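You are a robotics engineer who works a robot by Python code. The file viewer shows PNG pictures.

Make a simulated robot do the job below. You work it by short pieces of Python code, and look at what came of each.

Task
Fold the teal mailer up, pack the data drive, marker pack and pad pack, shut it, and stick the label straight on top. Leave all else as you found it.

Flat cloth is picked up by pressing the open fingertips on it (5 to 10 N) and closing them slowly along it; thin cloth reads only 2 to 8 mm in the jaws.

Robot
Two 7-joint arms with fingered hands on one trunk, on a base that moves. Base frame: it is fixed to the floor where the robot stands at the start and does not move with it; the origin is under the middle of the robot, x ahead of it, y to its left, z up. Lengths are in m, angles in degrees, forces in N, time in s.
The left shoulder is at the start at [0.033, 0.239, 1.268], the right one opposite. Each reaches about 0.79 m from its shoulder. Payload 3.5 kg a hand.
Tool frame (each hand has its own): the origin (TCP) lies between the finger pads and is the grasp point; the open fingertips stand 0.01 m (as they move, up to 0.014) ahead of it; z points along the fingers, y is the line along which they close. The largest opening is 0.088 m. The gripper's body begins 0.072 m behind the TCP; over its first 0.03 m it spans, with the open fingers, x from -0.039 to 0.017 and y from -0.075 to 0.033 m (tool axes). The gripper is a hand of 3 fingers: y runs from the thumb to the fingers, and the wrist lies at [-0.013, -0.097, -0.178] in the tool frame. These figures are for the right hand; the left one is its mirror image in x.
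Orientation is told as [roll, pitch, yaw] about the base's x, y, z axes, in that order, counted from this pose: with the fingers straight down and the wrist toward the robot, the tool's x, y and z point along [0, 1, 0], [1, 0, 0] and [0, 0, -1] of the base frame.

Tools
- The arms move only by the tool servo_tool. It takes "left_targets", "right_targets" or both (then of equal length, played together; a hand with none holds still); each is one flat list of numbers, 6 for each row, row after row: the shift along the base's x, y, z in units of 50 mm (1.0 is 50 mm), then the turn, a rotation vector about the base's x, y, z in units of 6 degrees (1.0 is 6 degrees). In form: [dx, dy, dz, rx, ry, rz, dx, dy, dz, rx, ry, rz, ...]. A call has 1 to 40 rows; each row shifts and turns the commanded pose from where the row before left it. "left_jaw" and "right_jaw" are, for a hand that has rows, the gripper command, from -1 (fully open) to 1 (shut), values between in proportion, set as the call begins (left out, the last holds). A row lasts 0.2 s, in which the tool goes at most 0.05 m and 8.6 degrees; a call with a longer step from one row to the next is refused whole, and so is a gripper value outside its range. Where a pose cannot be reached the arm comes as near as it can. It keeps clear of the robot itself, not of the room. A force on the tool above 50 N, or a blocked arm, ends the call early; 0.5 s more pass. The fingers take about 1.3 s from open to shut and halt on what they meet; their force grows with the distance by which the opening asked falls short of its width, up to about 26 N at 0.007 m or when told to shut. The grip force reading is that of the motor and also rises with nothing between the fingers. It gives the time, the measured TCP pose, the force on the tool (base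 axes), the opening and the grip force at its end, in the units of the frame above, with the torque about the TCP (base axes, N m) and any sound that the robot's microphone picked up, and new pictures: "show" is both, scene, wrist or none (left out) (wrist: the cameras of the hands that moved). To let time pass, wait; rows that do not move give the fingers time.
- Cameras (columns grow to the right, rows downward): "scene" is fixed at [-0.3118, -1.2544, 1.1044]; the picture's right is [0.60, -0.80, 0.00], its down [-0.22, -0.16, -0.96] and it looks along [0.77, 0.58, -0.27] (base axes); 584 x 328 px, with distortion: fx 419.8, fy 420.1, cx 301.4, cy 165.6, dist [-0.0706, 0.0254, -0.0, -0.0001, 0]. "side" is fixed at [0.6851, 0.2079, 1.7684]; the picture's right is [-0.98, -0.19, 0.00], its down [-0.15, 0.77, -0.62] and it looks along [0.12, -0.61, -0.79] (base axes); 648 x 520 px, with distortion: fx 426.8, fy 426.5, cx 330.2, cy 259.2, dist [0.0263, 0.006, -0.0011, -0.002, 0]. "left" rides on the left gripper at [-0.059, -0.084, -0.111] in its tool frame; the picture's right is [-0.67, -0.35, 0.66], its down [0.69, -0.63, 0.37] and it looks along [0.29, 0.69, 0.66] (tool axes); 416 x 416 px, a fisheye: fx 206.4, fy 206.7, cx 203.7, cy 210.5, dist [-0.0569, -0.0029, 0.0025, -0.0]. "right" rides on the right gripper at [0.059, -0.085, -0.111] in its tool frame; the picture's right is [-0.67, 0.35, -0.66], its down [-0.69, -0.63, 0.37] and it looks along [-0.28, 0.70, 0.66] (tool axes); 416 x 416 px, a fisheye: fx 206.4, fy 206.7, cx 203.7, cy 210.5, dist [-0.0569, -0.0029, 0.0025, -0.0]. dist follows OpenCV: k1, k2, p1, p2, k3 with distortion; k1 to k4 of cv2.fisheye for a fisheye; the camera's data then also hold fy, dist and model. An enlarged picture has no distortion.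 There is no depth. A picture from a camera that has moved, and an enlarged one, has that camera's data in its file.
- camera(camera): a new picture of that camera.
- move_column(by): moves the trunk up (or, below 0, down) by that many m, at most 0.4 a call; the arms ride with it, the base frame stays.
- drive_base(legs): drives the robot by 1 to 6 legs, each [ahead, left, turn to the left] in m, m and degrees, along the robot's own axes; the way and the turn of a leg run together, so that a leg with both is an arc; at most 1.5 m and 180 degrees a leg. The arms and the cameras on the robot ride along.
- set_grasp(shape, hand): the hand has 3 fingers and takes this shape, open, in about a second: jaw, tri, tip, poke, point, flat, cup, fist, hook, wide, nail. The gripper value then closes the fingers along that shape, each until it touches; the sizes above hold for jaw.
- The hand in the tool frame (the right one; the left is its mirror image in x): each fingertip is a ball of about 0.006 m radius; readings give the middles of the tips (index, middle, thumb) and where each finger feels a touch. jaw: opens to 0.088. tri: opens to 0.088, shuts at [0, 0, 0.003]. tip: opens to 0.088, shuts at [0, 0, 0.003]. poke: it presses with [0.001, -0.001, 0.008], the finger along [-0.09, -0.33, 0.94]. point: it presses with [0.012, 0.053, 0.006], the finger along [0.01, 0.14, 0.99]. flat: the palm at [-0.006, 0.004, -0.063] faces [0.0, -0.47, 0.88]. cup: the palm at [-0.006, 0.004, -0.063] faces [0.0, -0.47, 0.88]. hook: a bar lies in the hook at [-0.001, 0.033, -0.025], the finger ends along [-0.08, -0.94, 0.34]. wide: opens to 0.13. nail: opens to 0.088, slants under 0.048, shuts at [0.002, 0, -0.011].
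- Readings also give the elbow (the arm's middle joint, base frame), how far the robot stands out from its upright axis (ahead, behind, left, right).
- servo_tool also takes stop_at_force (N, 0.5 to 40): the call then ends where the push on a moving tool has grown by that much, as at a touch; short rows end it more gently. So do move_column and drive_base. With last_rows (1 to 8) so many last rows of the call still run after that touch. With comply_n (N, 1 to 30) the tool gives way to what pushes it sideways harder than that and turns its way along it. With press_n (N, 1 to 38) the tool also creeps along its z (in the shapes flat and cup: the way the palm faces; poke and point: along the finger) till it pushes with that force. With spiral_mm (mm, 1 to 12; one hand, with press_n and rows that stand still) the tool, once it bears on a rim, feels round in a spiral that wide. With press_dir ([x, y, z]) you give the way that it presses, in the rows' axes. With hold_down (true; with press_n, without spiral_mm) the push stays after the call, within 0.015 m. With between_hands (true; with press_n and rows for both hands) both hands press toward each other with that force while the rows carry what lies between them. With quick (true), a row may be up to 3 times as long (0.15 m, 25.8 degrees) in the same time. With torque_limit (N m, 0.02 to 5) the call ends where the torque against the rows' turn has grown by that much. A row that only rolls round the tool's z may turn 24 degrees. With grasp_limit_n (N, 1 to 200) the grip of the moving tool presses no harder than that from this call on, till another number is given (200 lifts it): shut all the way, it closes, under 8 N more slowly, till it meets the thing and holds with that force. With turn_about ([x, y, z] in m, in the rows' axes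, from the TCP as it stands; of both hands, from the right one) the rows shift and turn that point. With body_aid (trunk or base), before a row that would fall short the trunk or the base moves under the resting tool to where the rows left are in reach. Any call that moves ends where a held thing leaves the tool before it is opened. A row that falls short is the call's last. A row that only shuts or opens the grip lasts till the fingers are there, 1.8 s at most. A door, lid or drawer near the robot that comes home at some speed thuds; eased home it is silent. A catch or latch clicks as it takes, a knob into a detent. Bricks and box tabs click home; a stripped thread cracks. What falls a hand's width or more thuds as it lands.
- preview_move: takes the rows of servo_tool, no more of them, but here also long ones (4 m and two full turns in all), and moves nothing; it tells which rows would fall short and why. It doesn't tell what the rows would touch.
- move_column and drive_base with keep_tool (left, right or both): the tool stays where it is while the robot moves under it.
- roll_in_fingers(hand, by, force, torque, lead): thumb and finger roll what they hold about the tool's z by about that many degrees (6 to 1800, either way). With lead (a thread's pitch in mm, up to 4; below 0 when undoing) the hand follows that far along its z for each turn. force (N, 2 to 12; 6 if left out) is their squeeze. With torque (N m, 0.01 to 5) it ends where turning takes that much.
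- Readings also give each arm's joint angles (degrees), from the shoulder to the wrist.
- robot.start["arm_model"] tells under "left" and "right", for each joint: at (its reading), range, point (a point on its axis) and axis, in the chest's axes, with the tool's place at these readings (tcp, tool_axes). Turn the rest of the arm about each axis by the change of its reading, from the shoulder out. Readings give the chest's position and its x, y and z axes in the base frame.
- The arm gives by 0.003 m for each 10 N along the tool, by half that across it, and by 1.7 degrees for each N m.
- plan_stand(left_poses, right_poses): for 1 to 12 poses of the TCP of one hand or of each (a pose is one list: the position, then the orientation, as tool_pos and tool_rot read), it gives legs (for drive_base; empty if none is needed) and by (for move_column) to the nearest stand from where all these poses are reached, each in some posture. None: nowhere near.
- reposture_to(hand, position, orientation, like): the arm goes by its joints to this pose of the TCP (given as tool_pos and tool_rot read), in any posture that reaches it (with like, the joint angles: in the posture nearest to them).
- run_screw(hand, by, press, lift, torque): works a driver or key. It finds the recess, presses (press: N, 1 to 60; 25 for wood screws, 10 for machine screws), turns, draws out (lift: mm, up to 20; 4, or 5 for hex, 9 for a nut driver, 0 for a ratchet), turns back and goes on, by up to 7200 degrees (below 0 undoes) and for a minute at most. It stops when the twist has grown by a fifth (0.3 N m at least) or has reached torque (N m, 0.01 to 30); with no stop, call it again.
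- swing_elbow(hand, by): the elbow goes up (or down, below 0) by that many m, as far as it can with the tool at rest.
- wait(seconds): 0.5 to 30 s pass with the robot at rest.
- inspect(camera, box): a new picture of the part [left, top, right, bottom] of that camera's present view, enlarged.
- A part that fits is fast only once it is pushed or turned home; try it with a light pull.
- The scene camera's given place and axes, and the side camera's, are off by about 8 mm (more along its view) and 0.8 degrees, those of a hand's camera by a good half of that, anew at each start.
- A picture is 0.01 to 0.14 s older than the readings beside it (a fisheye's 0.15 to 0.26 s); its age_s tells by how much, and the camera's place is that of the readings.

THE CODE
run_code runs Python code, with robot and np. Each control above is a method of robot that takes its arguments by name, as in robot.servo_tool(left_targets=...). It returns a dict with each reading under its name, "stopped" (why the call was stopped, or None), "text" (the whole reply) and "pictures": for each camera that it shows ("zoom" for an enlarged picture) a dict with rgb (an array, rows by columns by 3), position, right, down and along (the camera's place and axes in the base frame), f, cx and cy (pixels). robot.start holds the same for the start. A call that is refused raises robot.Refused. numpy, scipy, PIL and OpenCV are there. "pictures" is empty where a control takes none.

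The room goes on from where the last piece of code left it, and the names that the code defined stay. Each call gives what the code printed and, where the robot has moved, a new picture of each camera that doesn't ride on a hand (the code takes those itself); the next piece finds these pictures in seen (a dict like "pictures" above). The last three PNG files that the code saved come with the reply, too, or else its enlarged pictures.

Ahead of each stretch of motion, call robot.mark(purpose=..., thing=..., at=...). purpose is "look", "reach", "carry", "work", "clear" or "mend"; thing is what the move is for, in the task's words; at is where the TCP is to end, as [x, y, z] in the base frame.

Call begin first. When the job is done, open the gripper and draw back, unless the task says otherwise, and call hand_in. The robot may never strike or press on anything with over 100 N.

Request:
begin()

```text
The code runs in /workdir/runs/start0.
t: 0.0
left_tool_pos: [0.2781, -0.025, 0.9559]
left_tool_rot: [0.1, 0.1, 0.1]
left_force: [-0.8, -0.4, -0.5]
left_ft_torque: [-0.04, 0.03, 0.0]
left_width: 0.0879
left_gripper_force: 0.1
left_shape: jaw
left_fingertips: [[-0.0051, 0.0499, 0.0019], [0.009, 0.0497, 0.004], [-0.0002, -0.0501, 0.0008]]
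left_joint angles: [36.3, 11.2, -69.9, 125.6, 106.6, 161.5, -172.5]
left_elbow: [0.2085, 0.2522, 1.0198]
right_tool_pos: [0.282, -0.4257, 0.9337]
right_tool_rot: [0.0, 0.2, 0.0]
right_force: [-0.3, -0.4, 0.7]
right_ft_torque: [0.04, 0.02, -0.02]
right_width: 0.0876
right_gripper_force: 0.1
right_shape: jaw
right_fingertips: [[0.0046, 0.049, 0.0018], [-0.0096, 0.0503, 0.0026], [0.0006, -0.05, 0.0012]]
right_joint angles: [-41.9, 98.0, -1.0, 128.4, 27.0, -32.1, 84.8]
right_elbow: [-0.0045, -0.5394, 1.3033]
trunk travel left (down, up): [-0.34, 0.115]
robot x, y, heading: [0.0018, -0.0024, 0.1]
stands out: [0.347, 0.23, 0.319, 0.606]
chest position: [-0.018, -0.0008, 1.264]
chest axes: [[0.9993, 0.0001, -0.0372], [0.0, 1.0, 0.0017], [0.0372, -0.0017, 0.9993]]
at 0 s; pictures: scene, side
```

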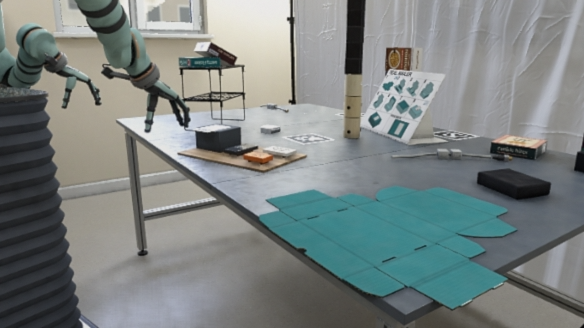

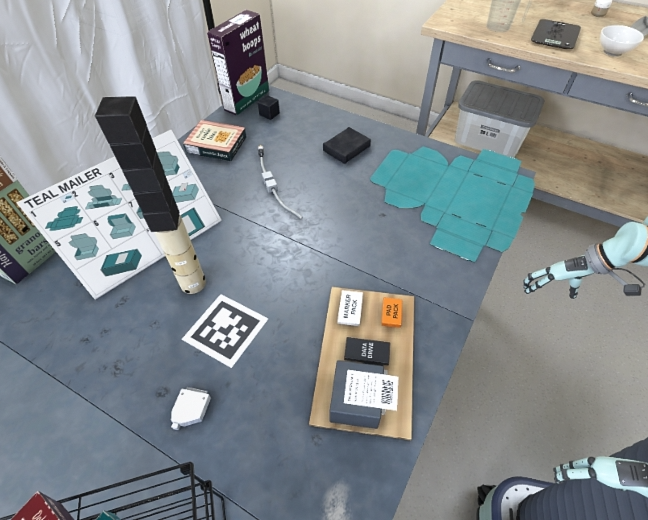

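```python
from PIL import Image
import cv2, os
print(robot.start.keys())
print({k:(v if k!='rgb' else v.shape) for k,v in robot.start['pictures']['side'].items()})
print(robot.start['arm_model'])
def save(p,name,scale=1):
    im=Image.fromarray(np.asarray(p['rgb']).astype(np.uint8))
    if scale!=1: im=im.resize((int(im.width*scale),int(im.height*scale)),Image.LANCZOS)
    im.save(name)
r=robot.inspect(camera='side',box=[10,120,230,310]); z1=r['pictures']['zoom']; save(z1,'a.png')
print(z1['rgb'].shape, {k:v for k,v in z1.items() if k!='rgb'})
r=robot.inspect(camera='scene',box=[355,60,455,150]); save(r['pictures']['zoom'],'b.png')
r=robot.inspect(camera='side',box=[360,130,545,275]); z2=r['pictures']['zoom']; save(z2,'c.png')
```

```text
dict_keys(['stopped', 'text', 't', 'left_tool_pos', 'left_tool_rot', 'left_force', 'left_ft_torque', 'left_width', 'left_gripper_force', 'left_shape', 'left_fingertips', 'left_joint angles', 'left_elbow', 'right_tool_pos', 'right_tool_rot', 'right_force', 'right_ft_torque', 'right_width', 'right_gripper_force', 'right_shape', 'right_fingertips', 'right_joint angles', 'right_elbow', 'trunk travel left (down, up)', 'robot x, y, heading', 'stands out', 'chest position', 'chest axes', 'pictures', 'arm_model'])
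{'position': array([0.6851, 0.2079, 1.7684]), 'right': array([-0.9816, -0.1909,  0.    ]), 'down': array([-0.1502,  0.7721, -0.6175]), 'along': array([ 0.1179, -0.6061, -0.7866]), 'f': 426.8, 'cx': 330.2, 'cy': 259.2, 'fy': 426.5, 'dist': array([ 0.0263,  0.006 , -0.0011, -0.002 ,  0.    ]), 'model': 'radial', 'age_s': 0.019, 'rgb': (520, 648, 3)}
{'left': {'at': [36.26, 11.17, -69.9, 125.65, 106.57, 161.53, -172.47], 'range': [[-66.0, 170.0], [-23.0, 147.0], [-147.0, 147.0], [2.0, 144.0], [-164.0, 164.0], [-164.0, 164.0], [-172.0, 172.0]], 'point': [[0.0389, 0.1751, 0.0009], [0.0507, 0.2414, 0.0044], [0.1039, 0.2536, -0.0675], [0.2343, 0.254, -0.2356], [0.2367, 0.161, -0.2122], [0.2046, -0.0085, -0.1226], [0.2393, -0.0086, -0.1652]], 'axis': [[0.0002, -0.9558, -0.2939], [0.8059, -0.1739, 0.5659], [-0.5888, -0.1354, 0.7969], [-0.7781, -0.1719, -0.6041], [0.1654, 0.8718, -0.4611], [-0.2281, 0.8592, 0.458], [-0.6312, 0.0011, 0.7757]], 'slides': [False, False, False, False, False, False, False], 'tcp': [0.308, -0.0215, -0.2967], 'tool_axes': [[-0.0005, 1.0, -0.0019], [0.9993, 0.0006, 0.0373], [0.0373, -0.0019, -0.9993]]}, 'right': {'at': [-41.89, 97.98, -0.96, 128.4, 27.04, -32.1, 84.83], 'range': [[-66.0, 170.0], [-23.0, 147.0], [-147.0, 147.0], [2.0, 144.0], [-164.0, 164.0], [-164.0, 164.0], [-172.0, 172.0]], 'point': [[0.0389, -0.1709, 0.0014], [0.0256, -0.2368, 0.0064], [0.0159, -0.3251, 0.0226], [0.0146, -0.537, 0.0417], [0.084, -0.5215, -0.0226], [0.2087, -0.4338, -0.1433], [0.2434, -0.4339, -0.1859]], 'axis': [[-0.0003, -0.9548, 0.2971], [-0.745, 0.1984, 0.6369], [-0.107, -0.9779, 0.1795], [0.6709, 0.0622, 0.7389], [0.6415, 0.451, -0.6205], [0.9847, -0.0769, 0.1562], [0.6308, -0.0017, -0.7759]], 'slides': [False, False, False, False, False, False, False], 'tcp': [0.3121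, -0.4215, -0.3174], 'tool_axes': [[-0.0006, 1.0, -0.0027], [0.9993, 0.0007, 0.0369], [0.0369, -0.0027, -0.9993]]}}
(520, 648, 3) {'position': array([0.6851, 0.2079, 1.7684]), 'right': array([-0.9816, -0.1909,  0.    ]), 'down': array([-0.1502,  0.7721, -0.6175]), 'along': array([ 0.1179, -0.6061, -0.7866]), 'f': 1172.7, 'cx': 891.4, 'cy': 380.1, 'age_s': 0.019}
at 0 s; pictures: a.png, b.png, c.png
```

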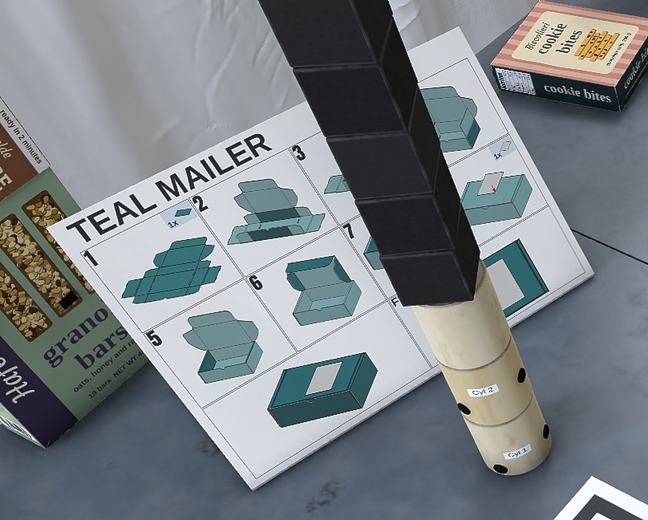

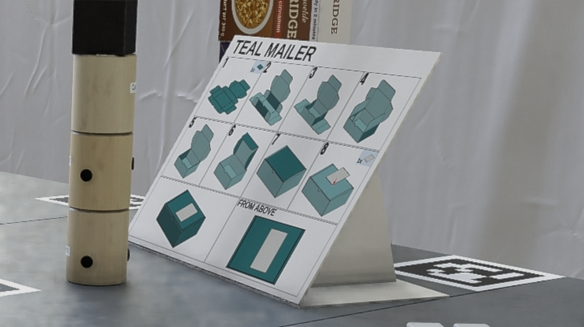

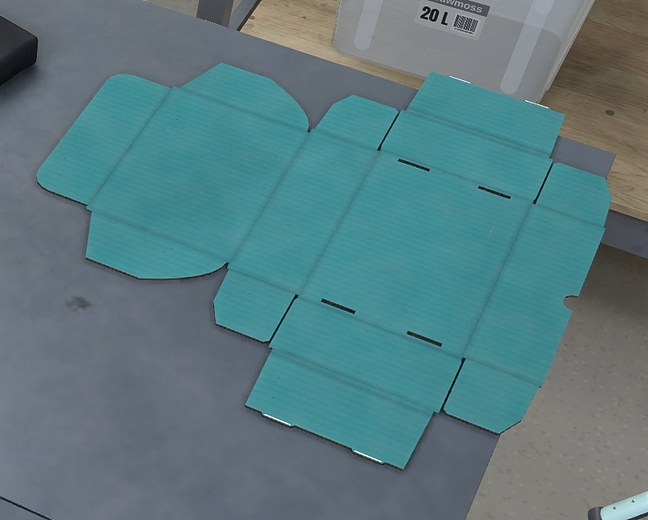

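```python
r=robot.inspect(camera='side',box=[20,165,130,255]); save(r['pictures']['zoom'],'a.png',1.5)
r=robot.inspect(camera='scene',box=[370,72,440,122]); save(r['pictures']['zoom'],'b.png',2)
r=robot.inspect(camera='side',box=[290,275,430,445]); z3=r['pictures']['zoom']; save(z3,'c.png',1.5)
```

```text
at 0 s; pictures: a.png, b.png, c.png
```

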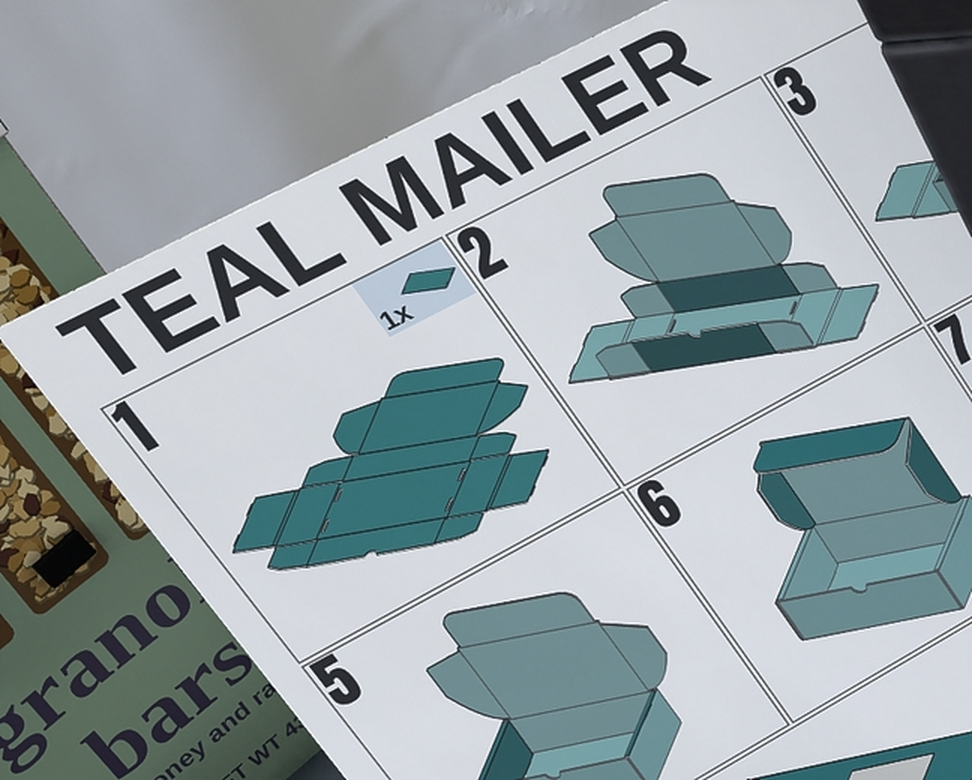

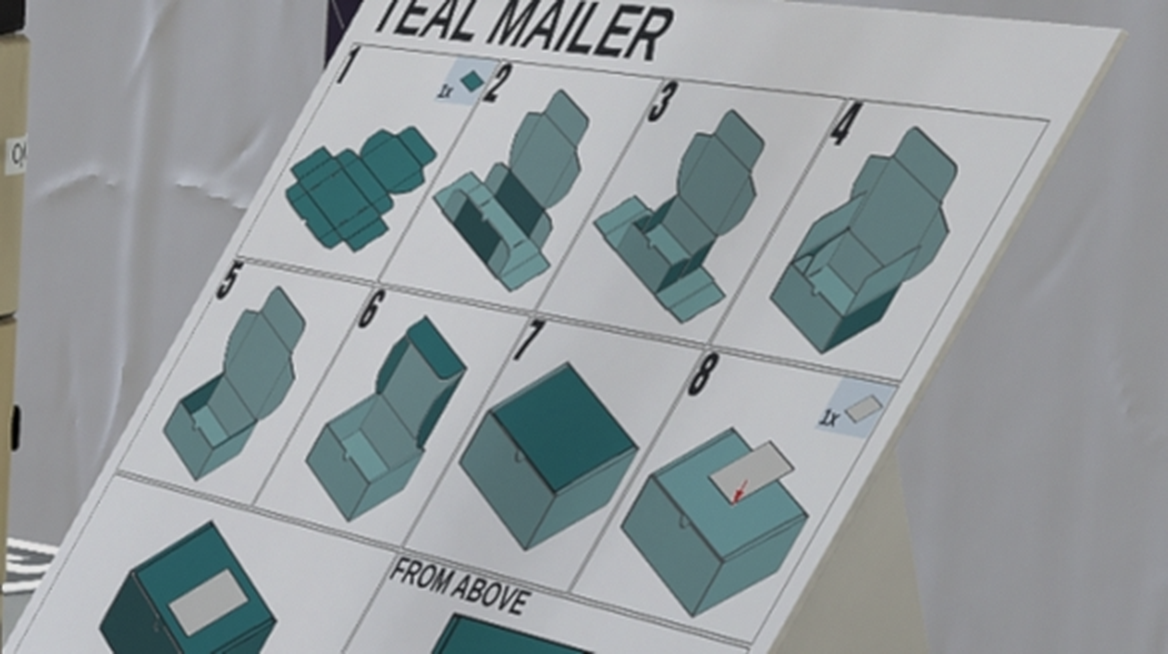

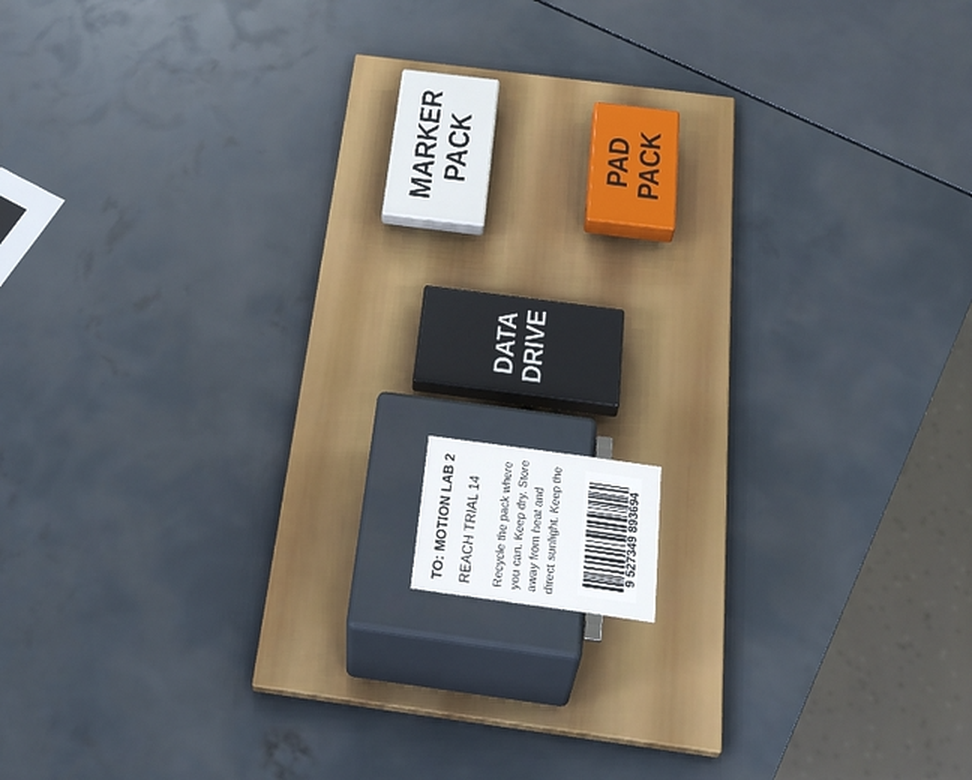

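```python
r=robot.inspect(camera='scene',box=[250,175,530,328]); z4=r['pictures']['zoom']; save(z4,'a.png',2)
r=robot.inspect(camera='scene',box=[170,110,320,185]); z5=r['pictures']['zoom']; save(z5,'b.png',2)
r=robot.inspect(camera='side',box=[130,130,230,290]); save(r['pictures']['zoom'],'c.png',1.5)
```

```text
at 0 s; pictures: a.png, b.png, c.png
```

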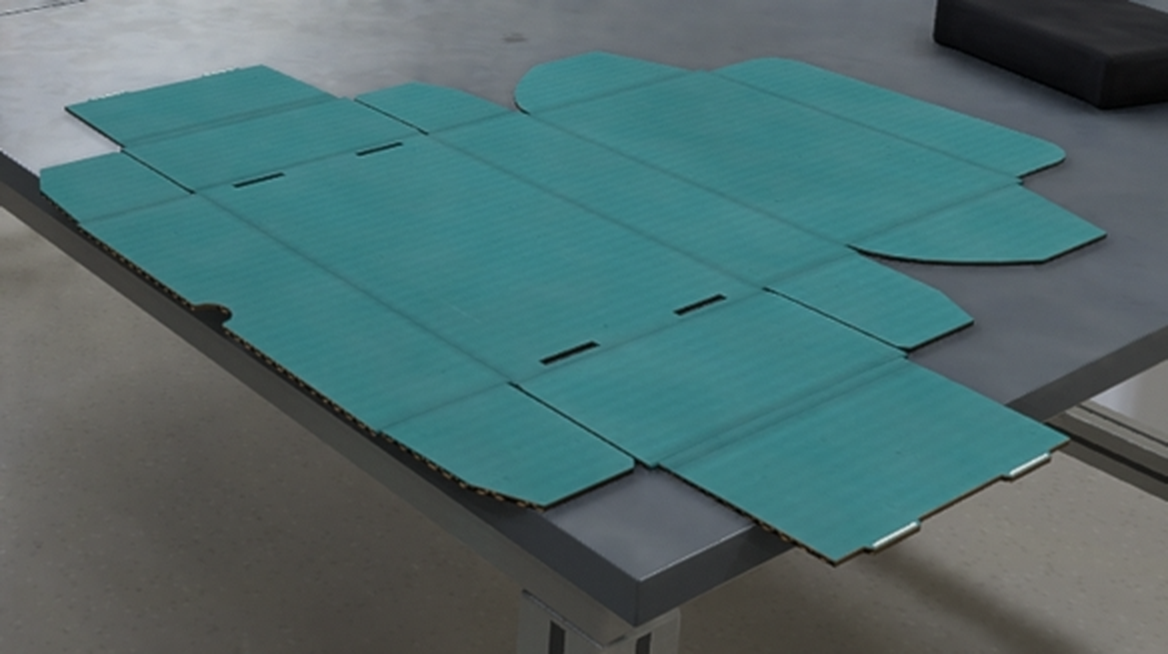

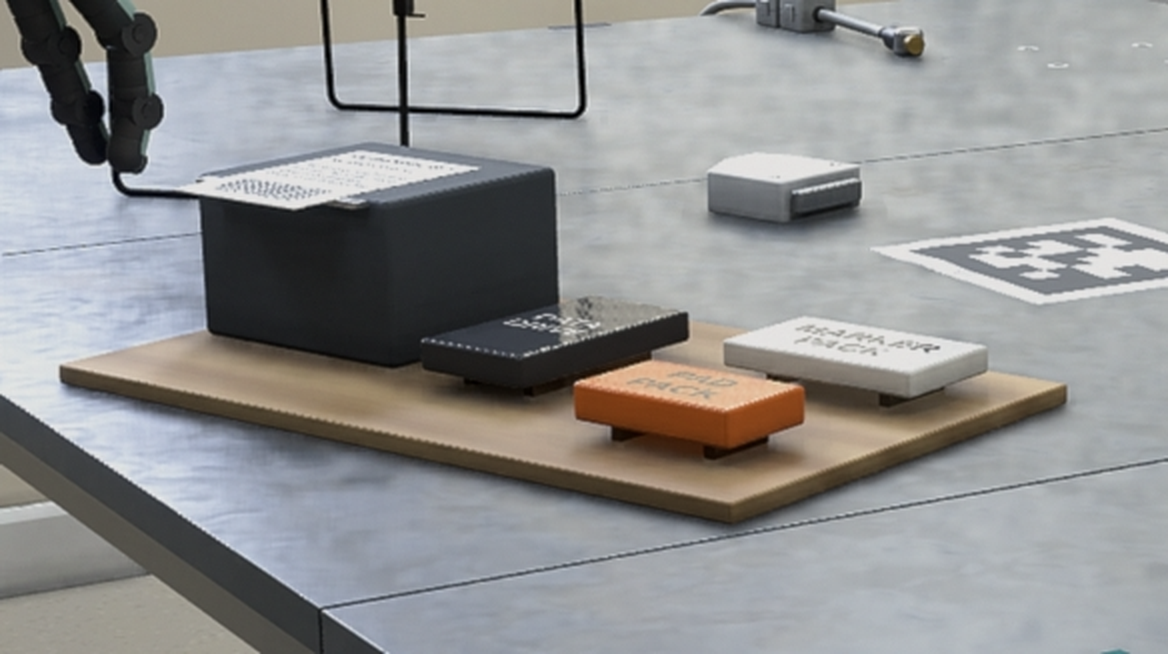

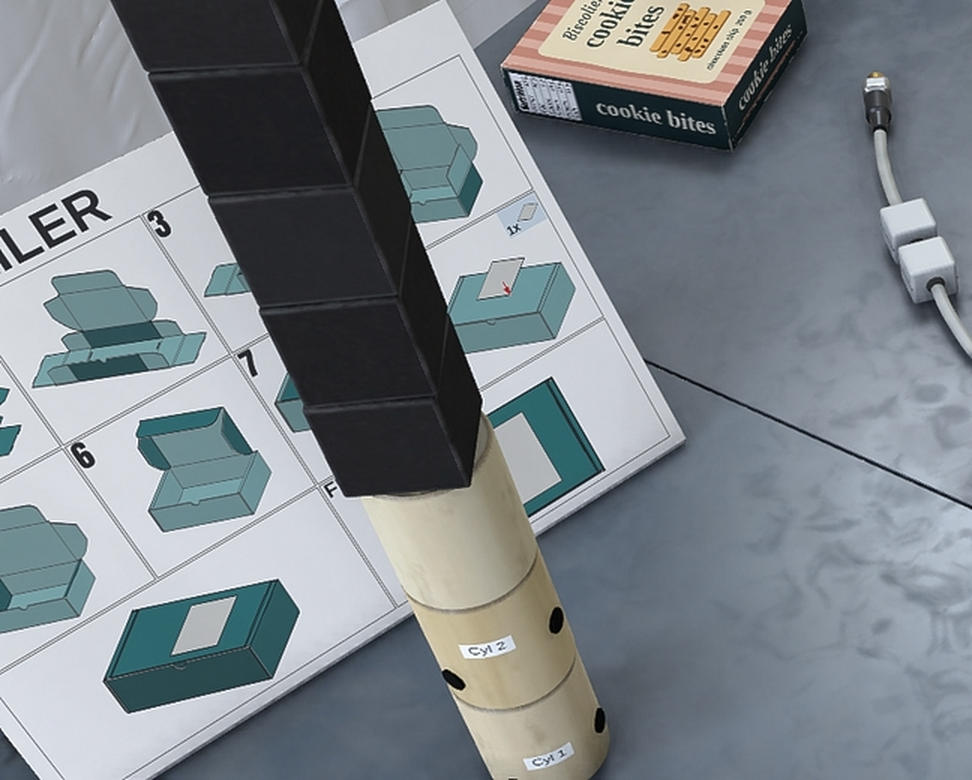

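```python
def ray(p,u,v):
    f=p['f']; fy=p.get('fy',f)
    if 'dist' in p and p['dist'] is not None:
        K=np.array([[f,0,p['cx']],[0,fy,p['cy']],[0,0,1.]])
        pt=np.array([[[u,v]]],float)
        if p.get('model')=='fisheye' or len(p['dist'])==4:
            x,y=cv2.fisheye.undistortPoints(pt,K,np.array(p['dist'],float))[0,0]
        else:
            x,y=cv2.undistortPoints(pt,K,np.array(p['dist'],float))[0,0]
    else:
        x=(u-p['cx'])/f; y=(v-p['cy'])/fy
    d=np.array(p['right'])*x+np.array(p['down'])*y+np.array(p['along'])
    return np.array(p['position'],float), d/np.linalg.norm(d)
def tri(*rays):
    A=np.zeros((3,3));b=np.zeros(3)
    for o,d in rays:
        M=np.eye(3)-np.outer(d,d);A+=M;b+=M@o
    X=np.linalg.solve(A,b)
    e=[np.linalg.norm((np.eye(3)-np.outer(d,d))@(X-o)) for o,d in rays]
    return X,max(e)
def onz(p,u,v,z):
    o,d=ray(p,u,v); return o+d*(z-o[2])/d[2]
def proj(p,X):
    X=np.atleast_2d(np.array(X,float))-np.array(p['position'])
    c=np.stack([X@np.array(p['right']),X@np.array(p['down']),X@np.array(p['along'])],1)
    f=p['f']; fy=p.get('fy',f)
    K=np.array([[f,0,p['cx']],[0,fy,p['cy']],[0,0,1.]])
    if 'dist' in p and p['dist'] is not None:
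        if len(p['dist'])==4:
            r=np.hypot(c[:,0],c[:,1]); th=np.arctan2(r,c[:,2]); k=p['dist']
            td=th*(1+k[0]*th**2+k[1]*th**4+k[2]*th**6+k[3]*th**8)
            s=td/np.maximum(r,1e-9)
            return np.stack([c[:,0]*s*f+p['cx'],c[:,1]*s*fy+p['cy']],1)
        return cv2.projectPoints(c,np.zeros(3),np.zeros(3),K,np.array(p['dist'],float))[0][:,0]
    return np.stack([c[:,0]/c[:,2]*f+p['cx'],c[:,1]/c[:,2]*fy+p['cy']],1)
np.set_printoptions(precision=4,suppress=True,linewidth=160)
pairs={'baseFL':((463,359),(194,192)),'baseFR':((534,203),(512,384)),'baseBL':((297,295),(428,134)),'baseBR':((381,150),(763,288)),
'LinF':((404,468),(66,107)),'LinB':((246,405),(262,66)),'RinF':((564,115),(835,561)),'RinB':((431,72),(1069,438)),
'lidBL':((229,264),(527,113)),'lidBR':((310,131),(848,246)),'tableC':((615,154),(640,582))}
for k,(a,b) in pairs.items():
    X,e=tri(ray(z2,*a),ray(z4,b[0]/2,b[1]/2)); print(k,X,round(e,4))
r=robot.inspect(camera='scene',box=[378,108,424,144]); save(r['pictures']['zoom'],'a.png',2)
r=robot.inspect(camera='side',box=[400,190,540,270]); save(r['pictures']['zoom'],'b.png',2)
r=robot.inspect(camera='side',box=[430,140,545,220]); save(r['pictures']['zoom'],'c.png',2)
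```

```text
baseFL [ 0.3476 -0.7628  0.7605] 0.0154
baseFR [ 0.2729 -0.9844  0.7598] 0.0159
baseBL [ 0.4976 -0.8138  0.7598] 0.0153
baseBR [ 0.4219 -1.0339  0.7601] 0.0154
LinF [ 0.4005 -0.6275  0.7607] 0.0153
LinB [ 0.5364 -0.6711  0.7597] 0.0154
RinF [ 0.2346 -1.1275  0.7585] 0.0162
RinB [ 0.3699 -1.1735  0.7583] 0.0153
lidBL [ 0.5627 -0.8422  0.7599] 0.0149
lidBR [ 0.4935 -1.05    0.7596] 0.0155
tableC [ 0.1861 -1.0784  0.7562] 0.0166
at 0 s; pictures: a.png, b.png, c.png
```

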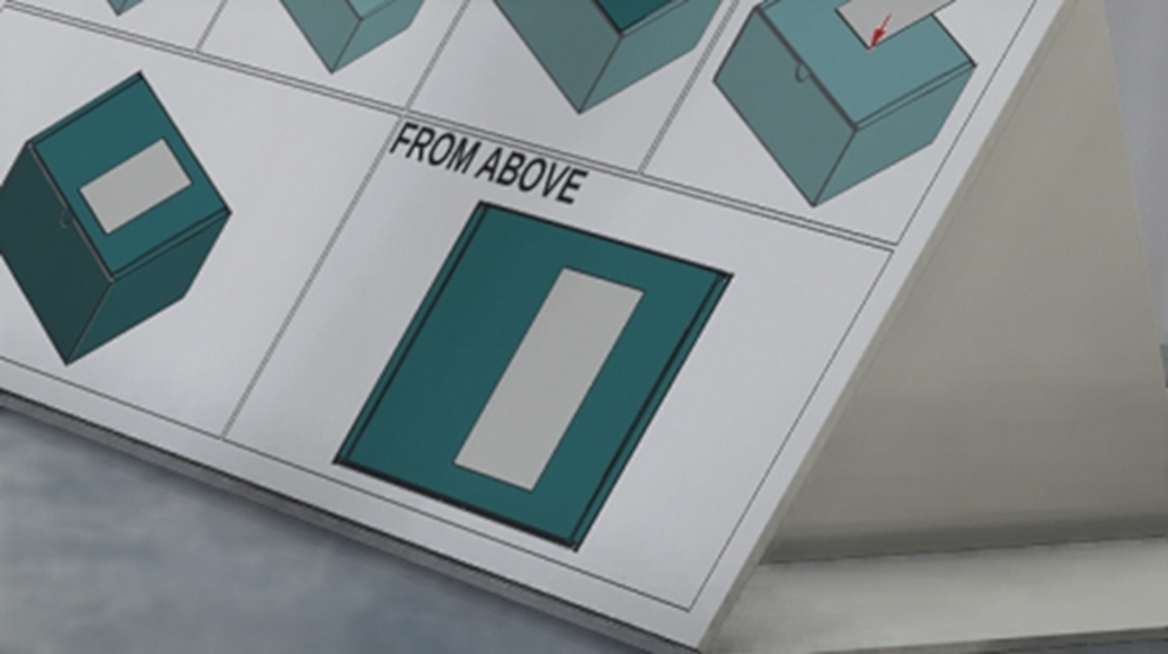

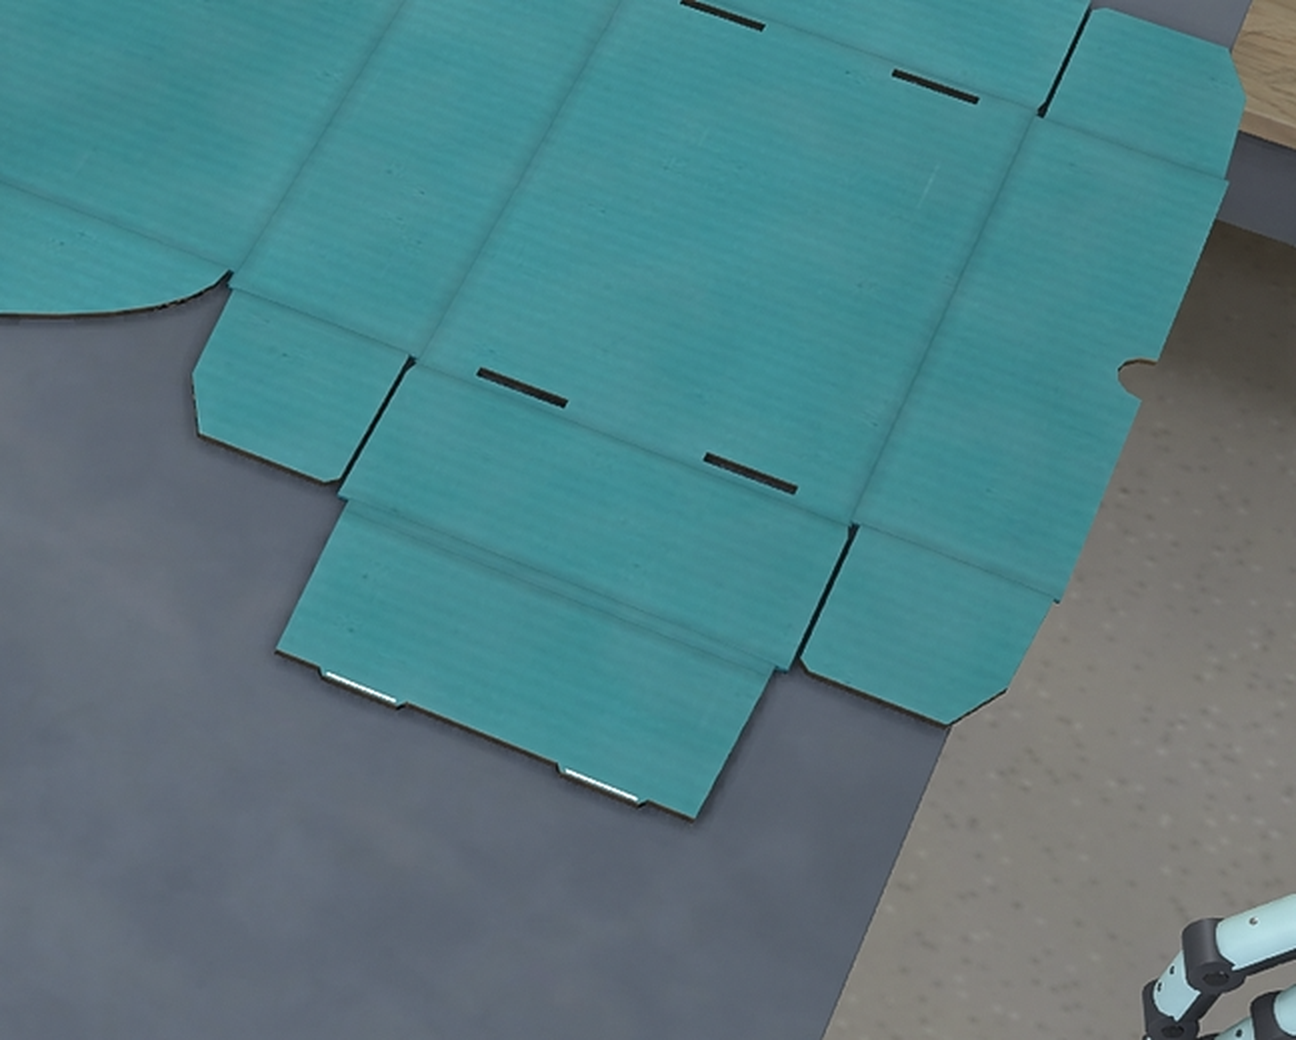

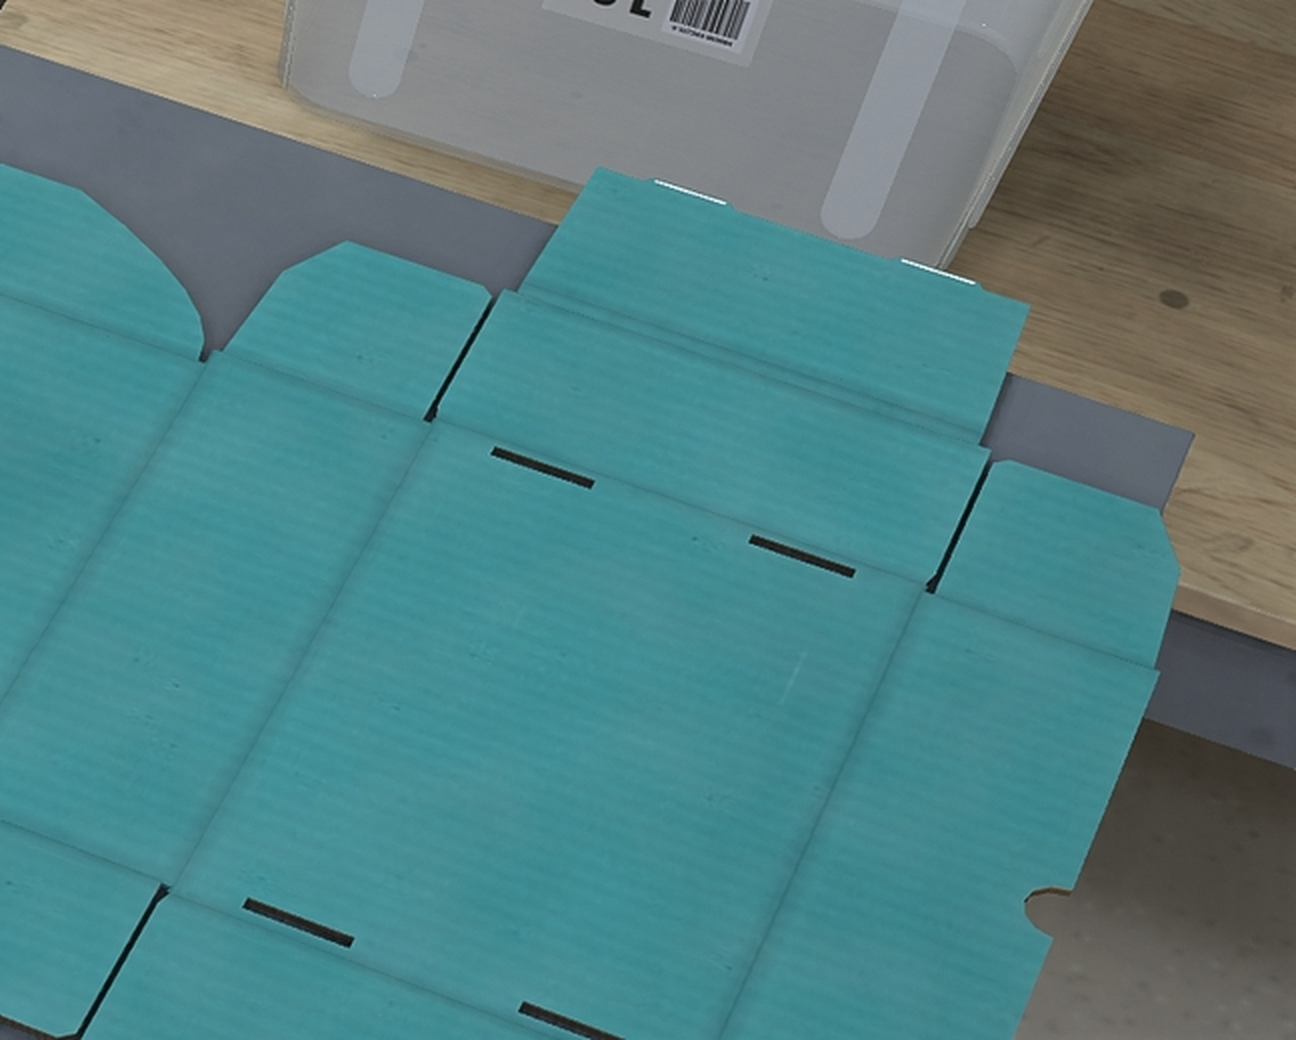

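```python
L0=robot.camera(camera='left')['pictures']['left']; R0=robot.camera(camera='right')['pictures']['right']
im=np.hstack([L0['rgb'],R0['rgb']]); Image.fromarray(im).resize((1664,832),Image.LANCZOS).save('a.png')
zs=robot.inspect(camera='scene',box=[30,30,210,140])['pictures']['zoom']; save(zs,'b.png',2)
zd=robot.inspect(camera='side',box=[510,215,648,325])['pictures']['zoom']; save(zd,'c.png',2)
print({k:v for k,v in R0.items() if k!='rgb'})
```

```text
{'position': array([ 0.1985, -0.3641,  1.0459]), 'right': array([ 0.3499, -0.6692,  0.6556]), 'down': array([-0.6285, -0.6867, -0.3653]), 'along': array([ 0.6946, -0.2842, -0.6608]), 'f': 206.4, 'cx': 203.7, 'cy': 210.5, 'fy': 206.7, 'dist': array([-0.0569, -0.0029,  0.0025, -0.    ]), 'model': 'fisheye', 'age_s': 0.196}
at 0 s; pictures: a.png, b.png, c.png
```

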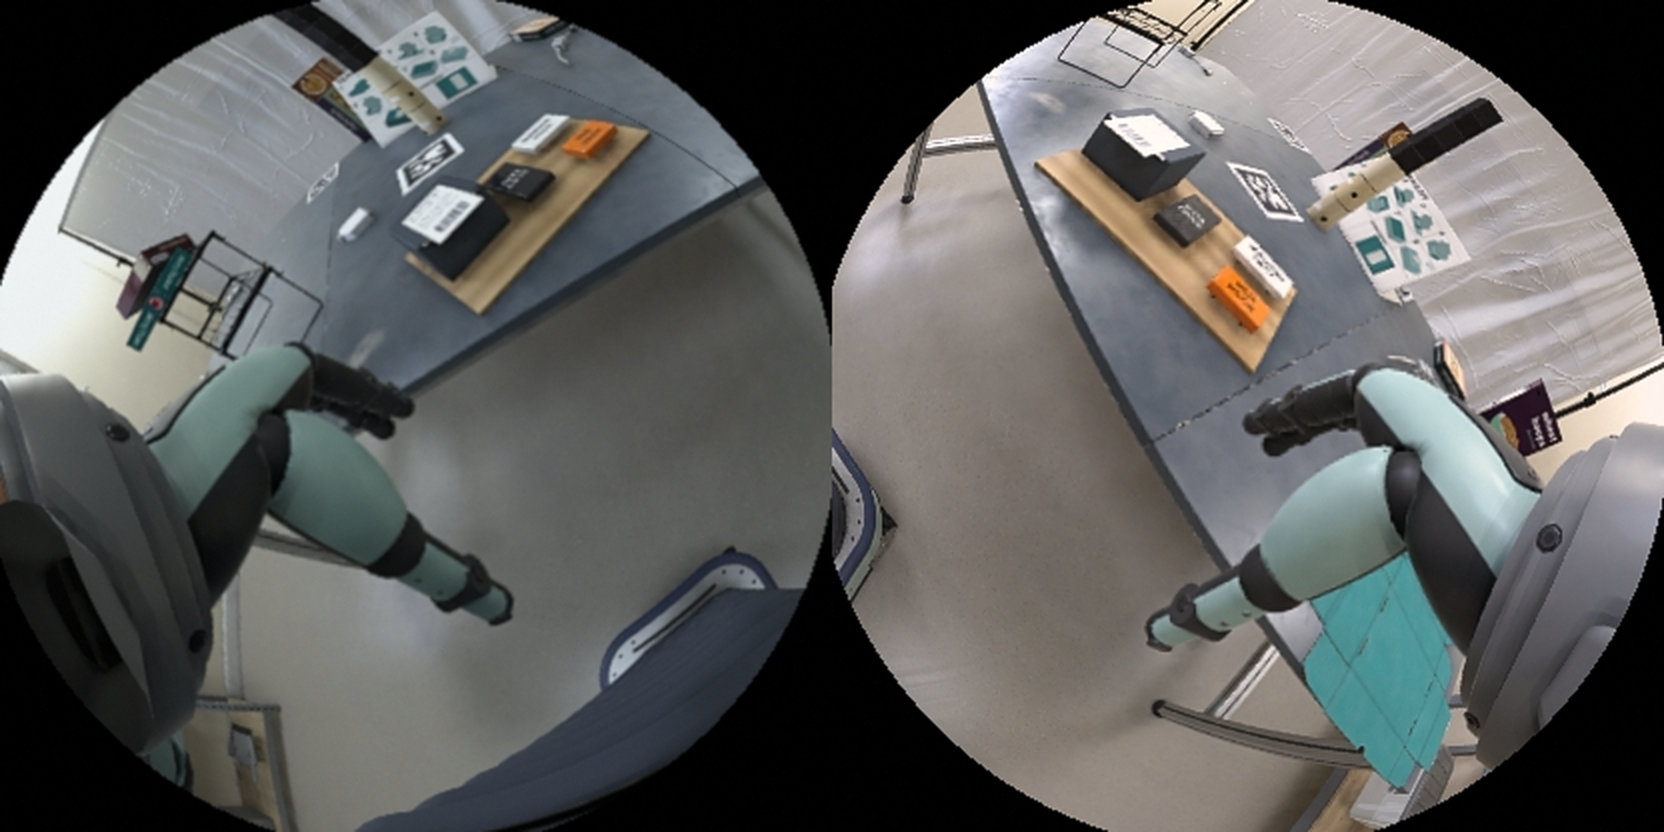

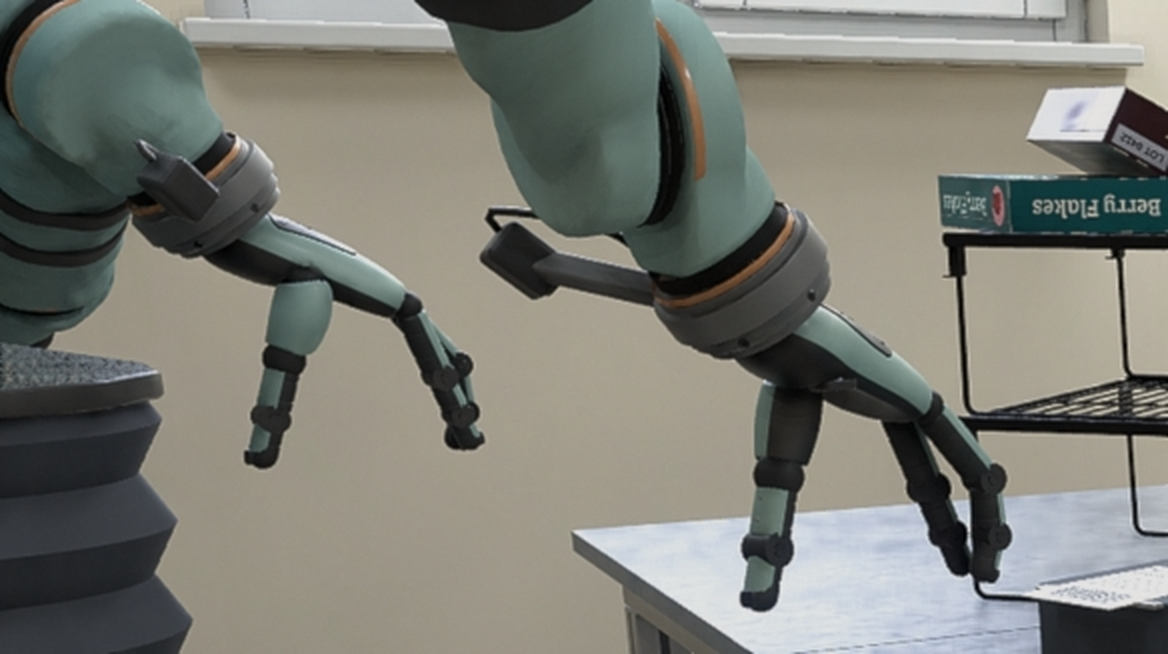

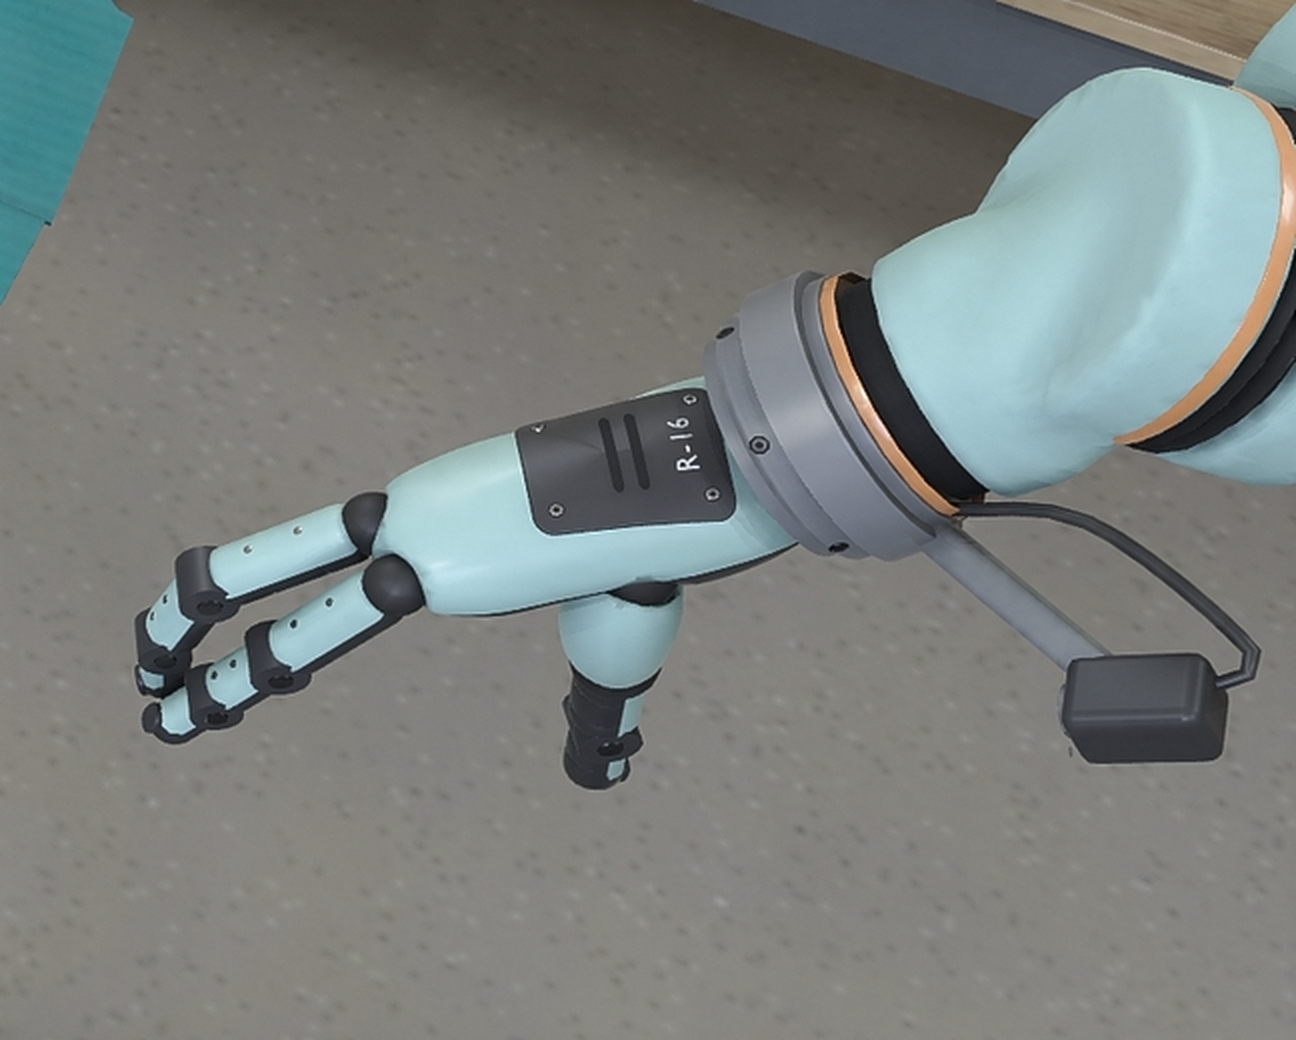

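```python
zl=robot.inspect(camera='left',box=[185,45,335,170])['pictures']['zoom']; save(zl,'a.png',3)
zr=robot.inspect(camera='right',box=[90,45,250,205])['pictures']['zoom']; save(zr,'b.png',3)
zr2=robot.inspect(camera='right',box=[225,270,335,400])['pictures']['zoom']; save(zr2,'c.png',3)
print(zl['rgb'].shape,zr['rgb'].shape,zr2['rgb'].shape)
print({k:v for k,v in zl.items() if k!='rgb'})
```

```text
(416, 416, 3) (416, 416, 3) (416, 416, 3)
{'position': array([ 0.1943, -0.0829,  1.0671]), 'right': array([-0.3494, -0.6699, -0.6552]), 'down': array([-0.6307,  0.6852, -0.3643]), 'along': array([ 0.693 ,  0.286 , -0.6618]), 'f': 310.4, 'cx': 38.7, 'cy': 476.1, 'age_s': 0.168}
at 0 s; pictures: a.png, b.png, c.png
```

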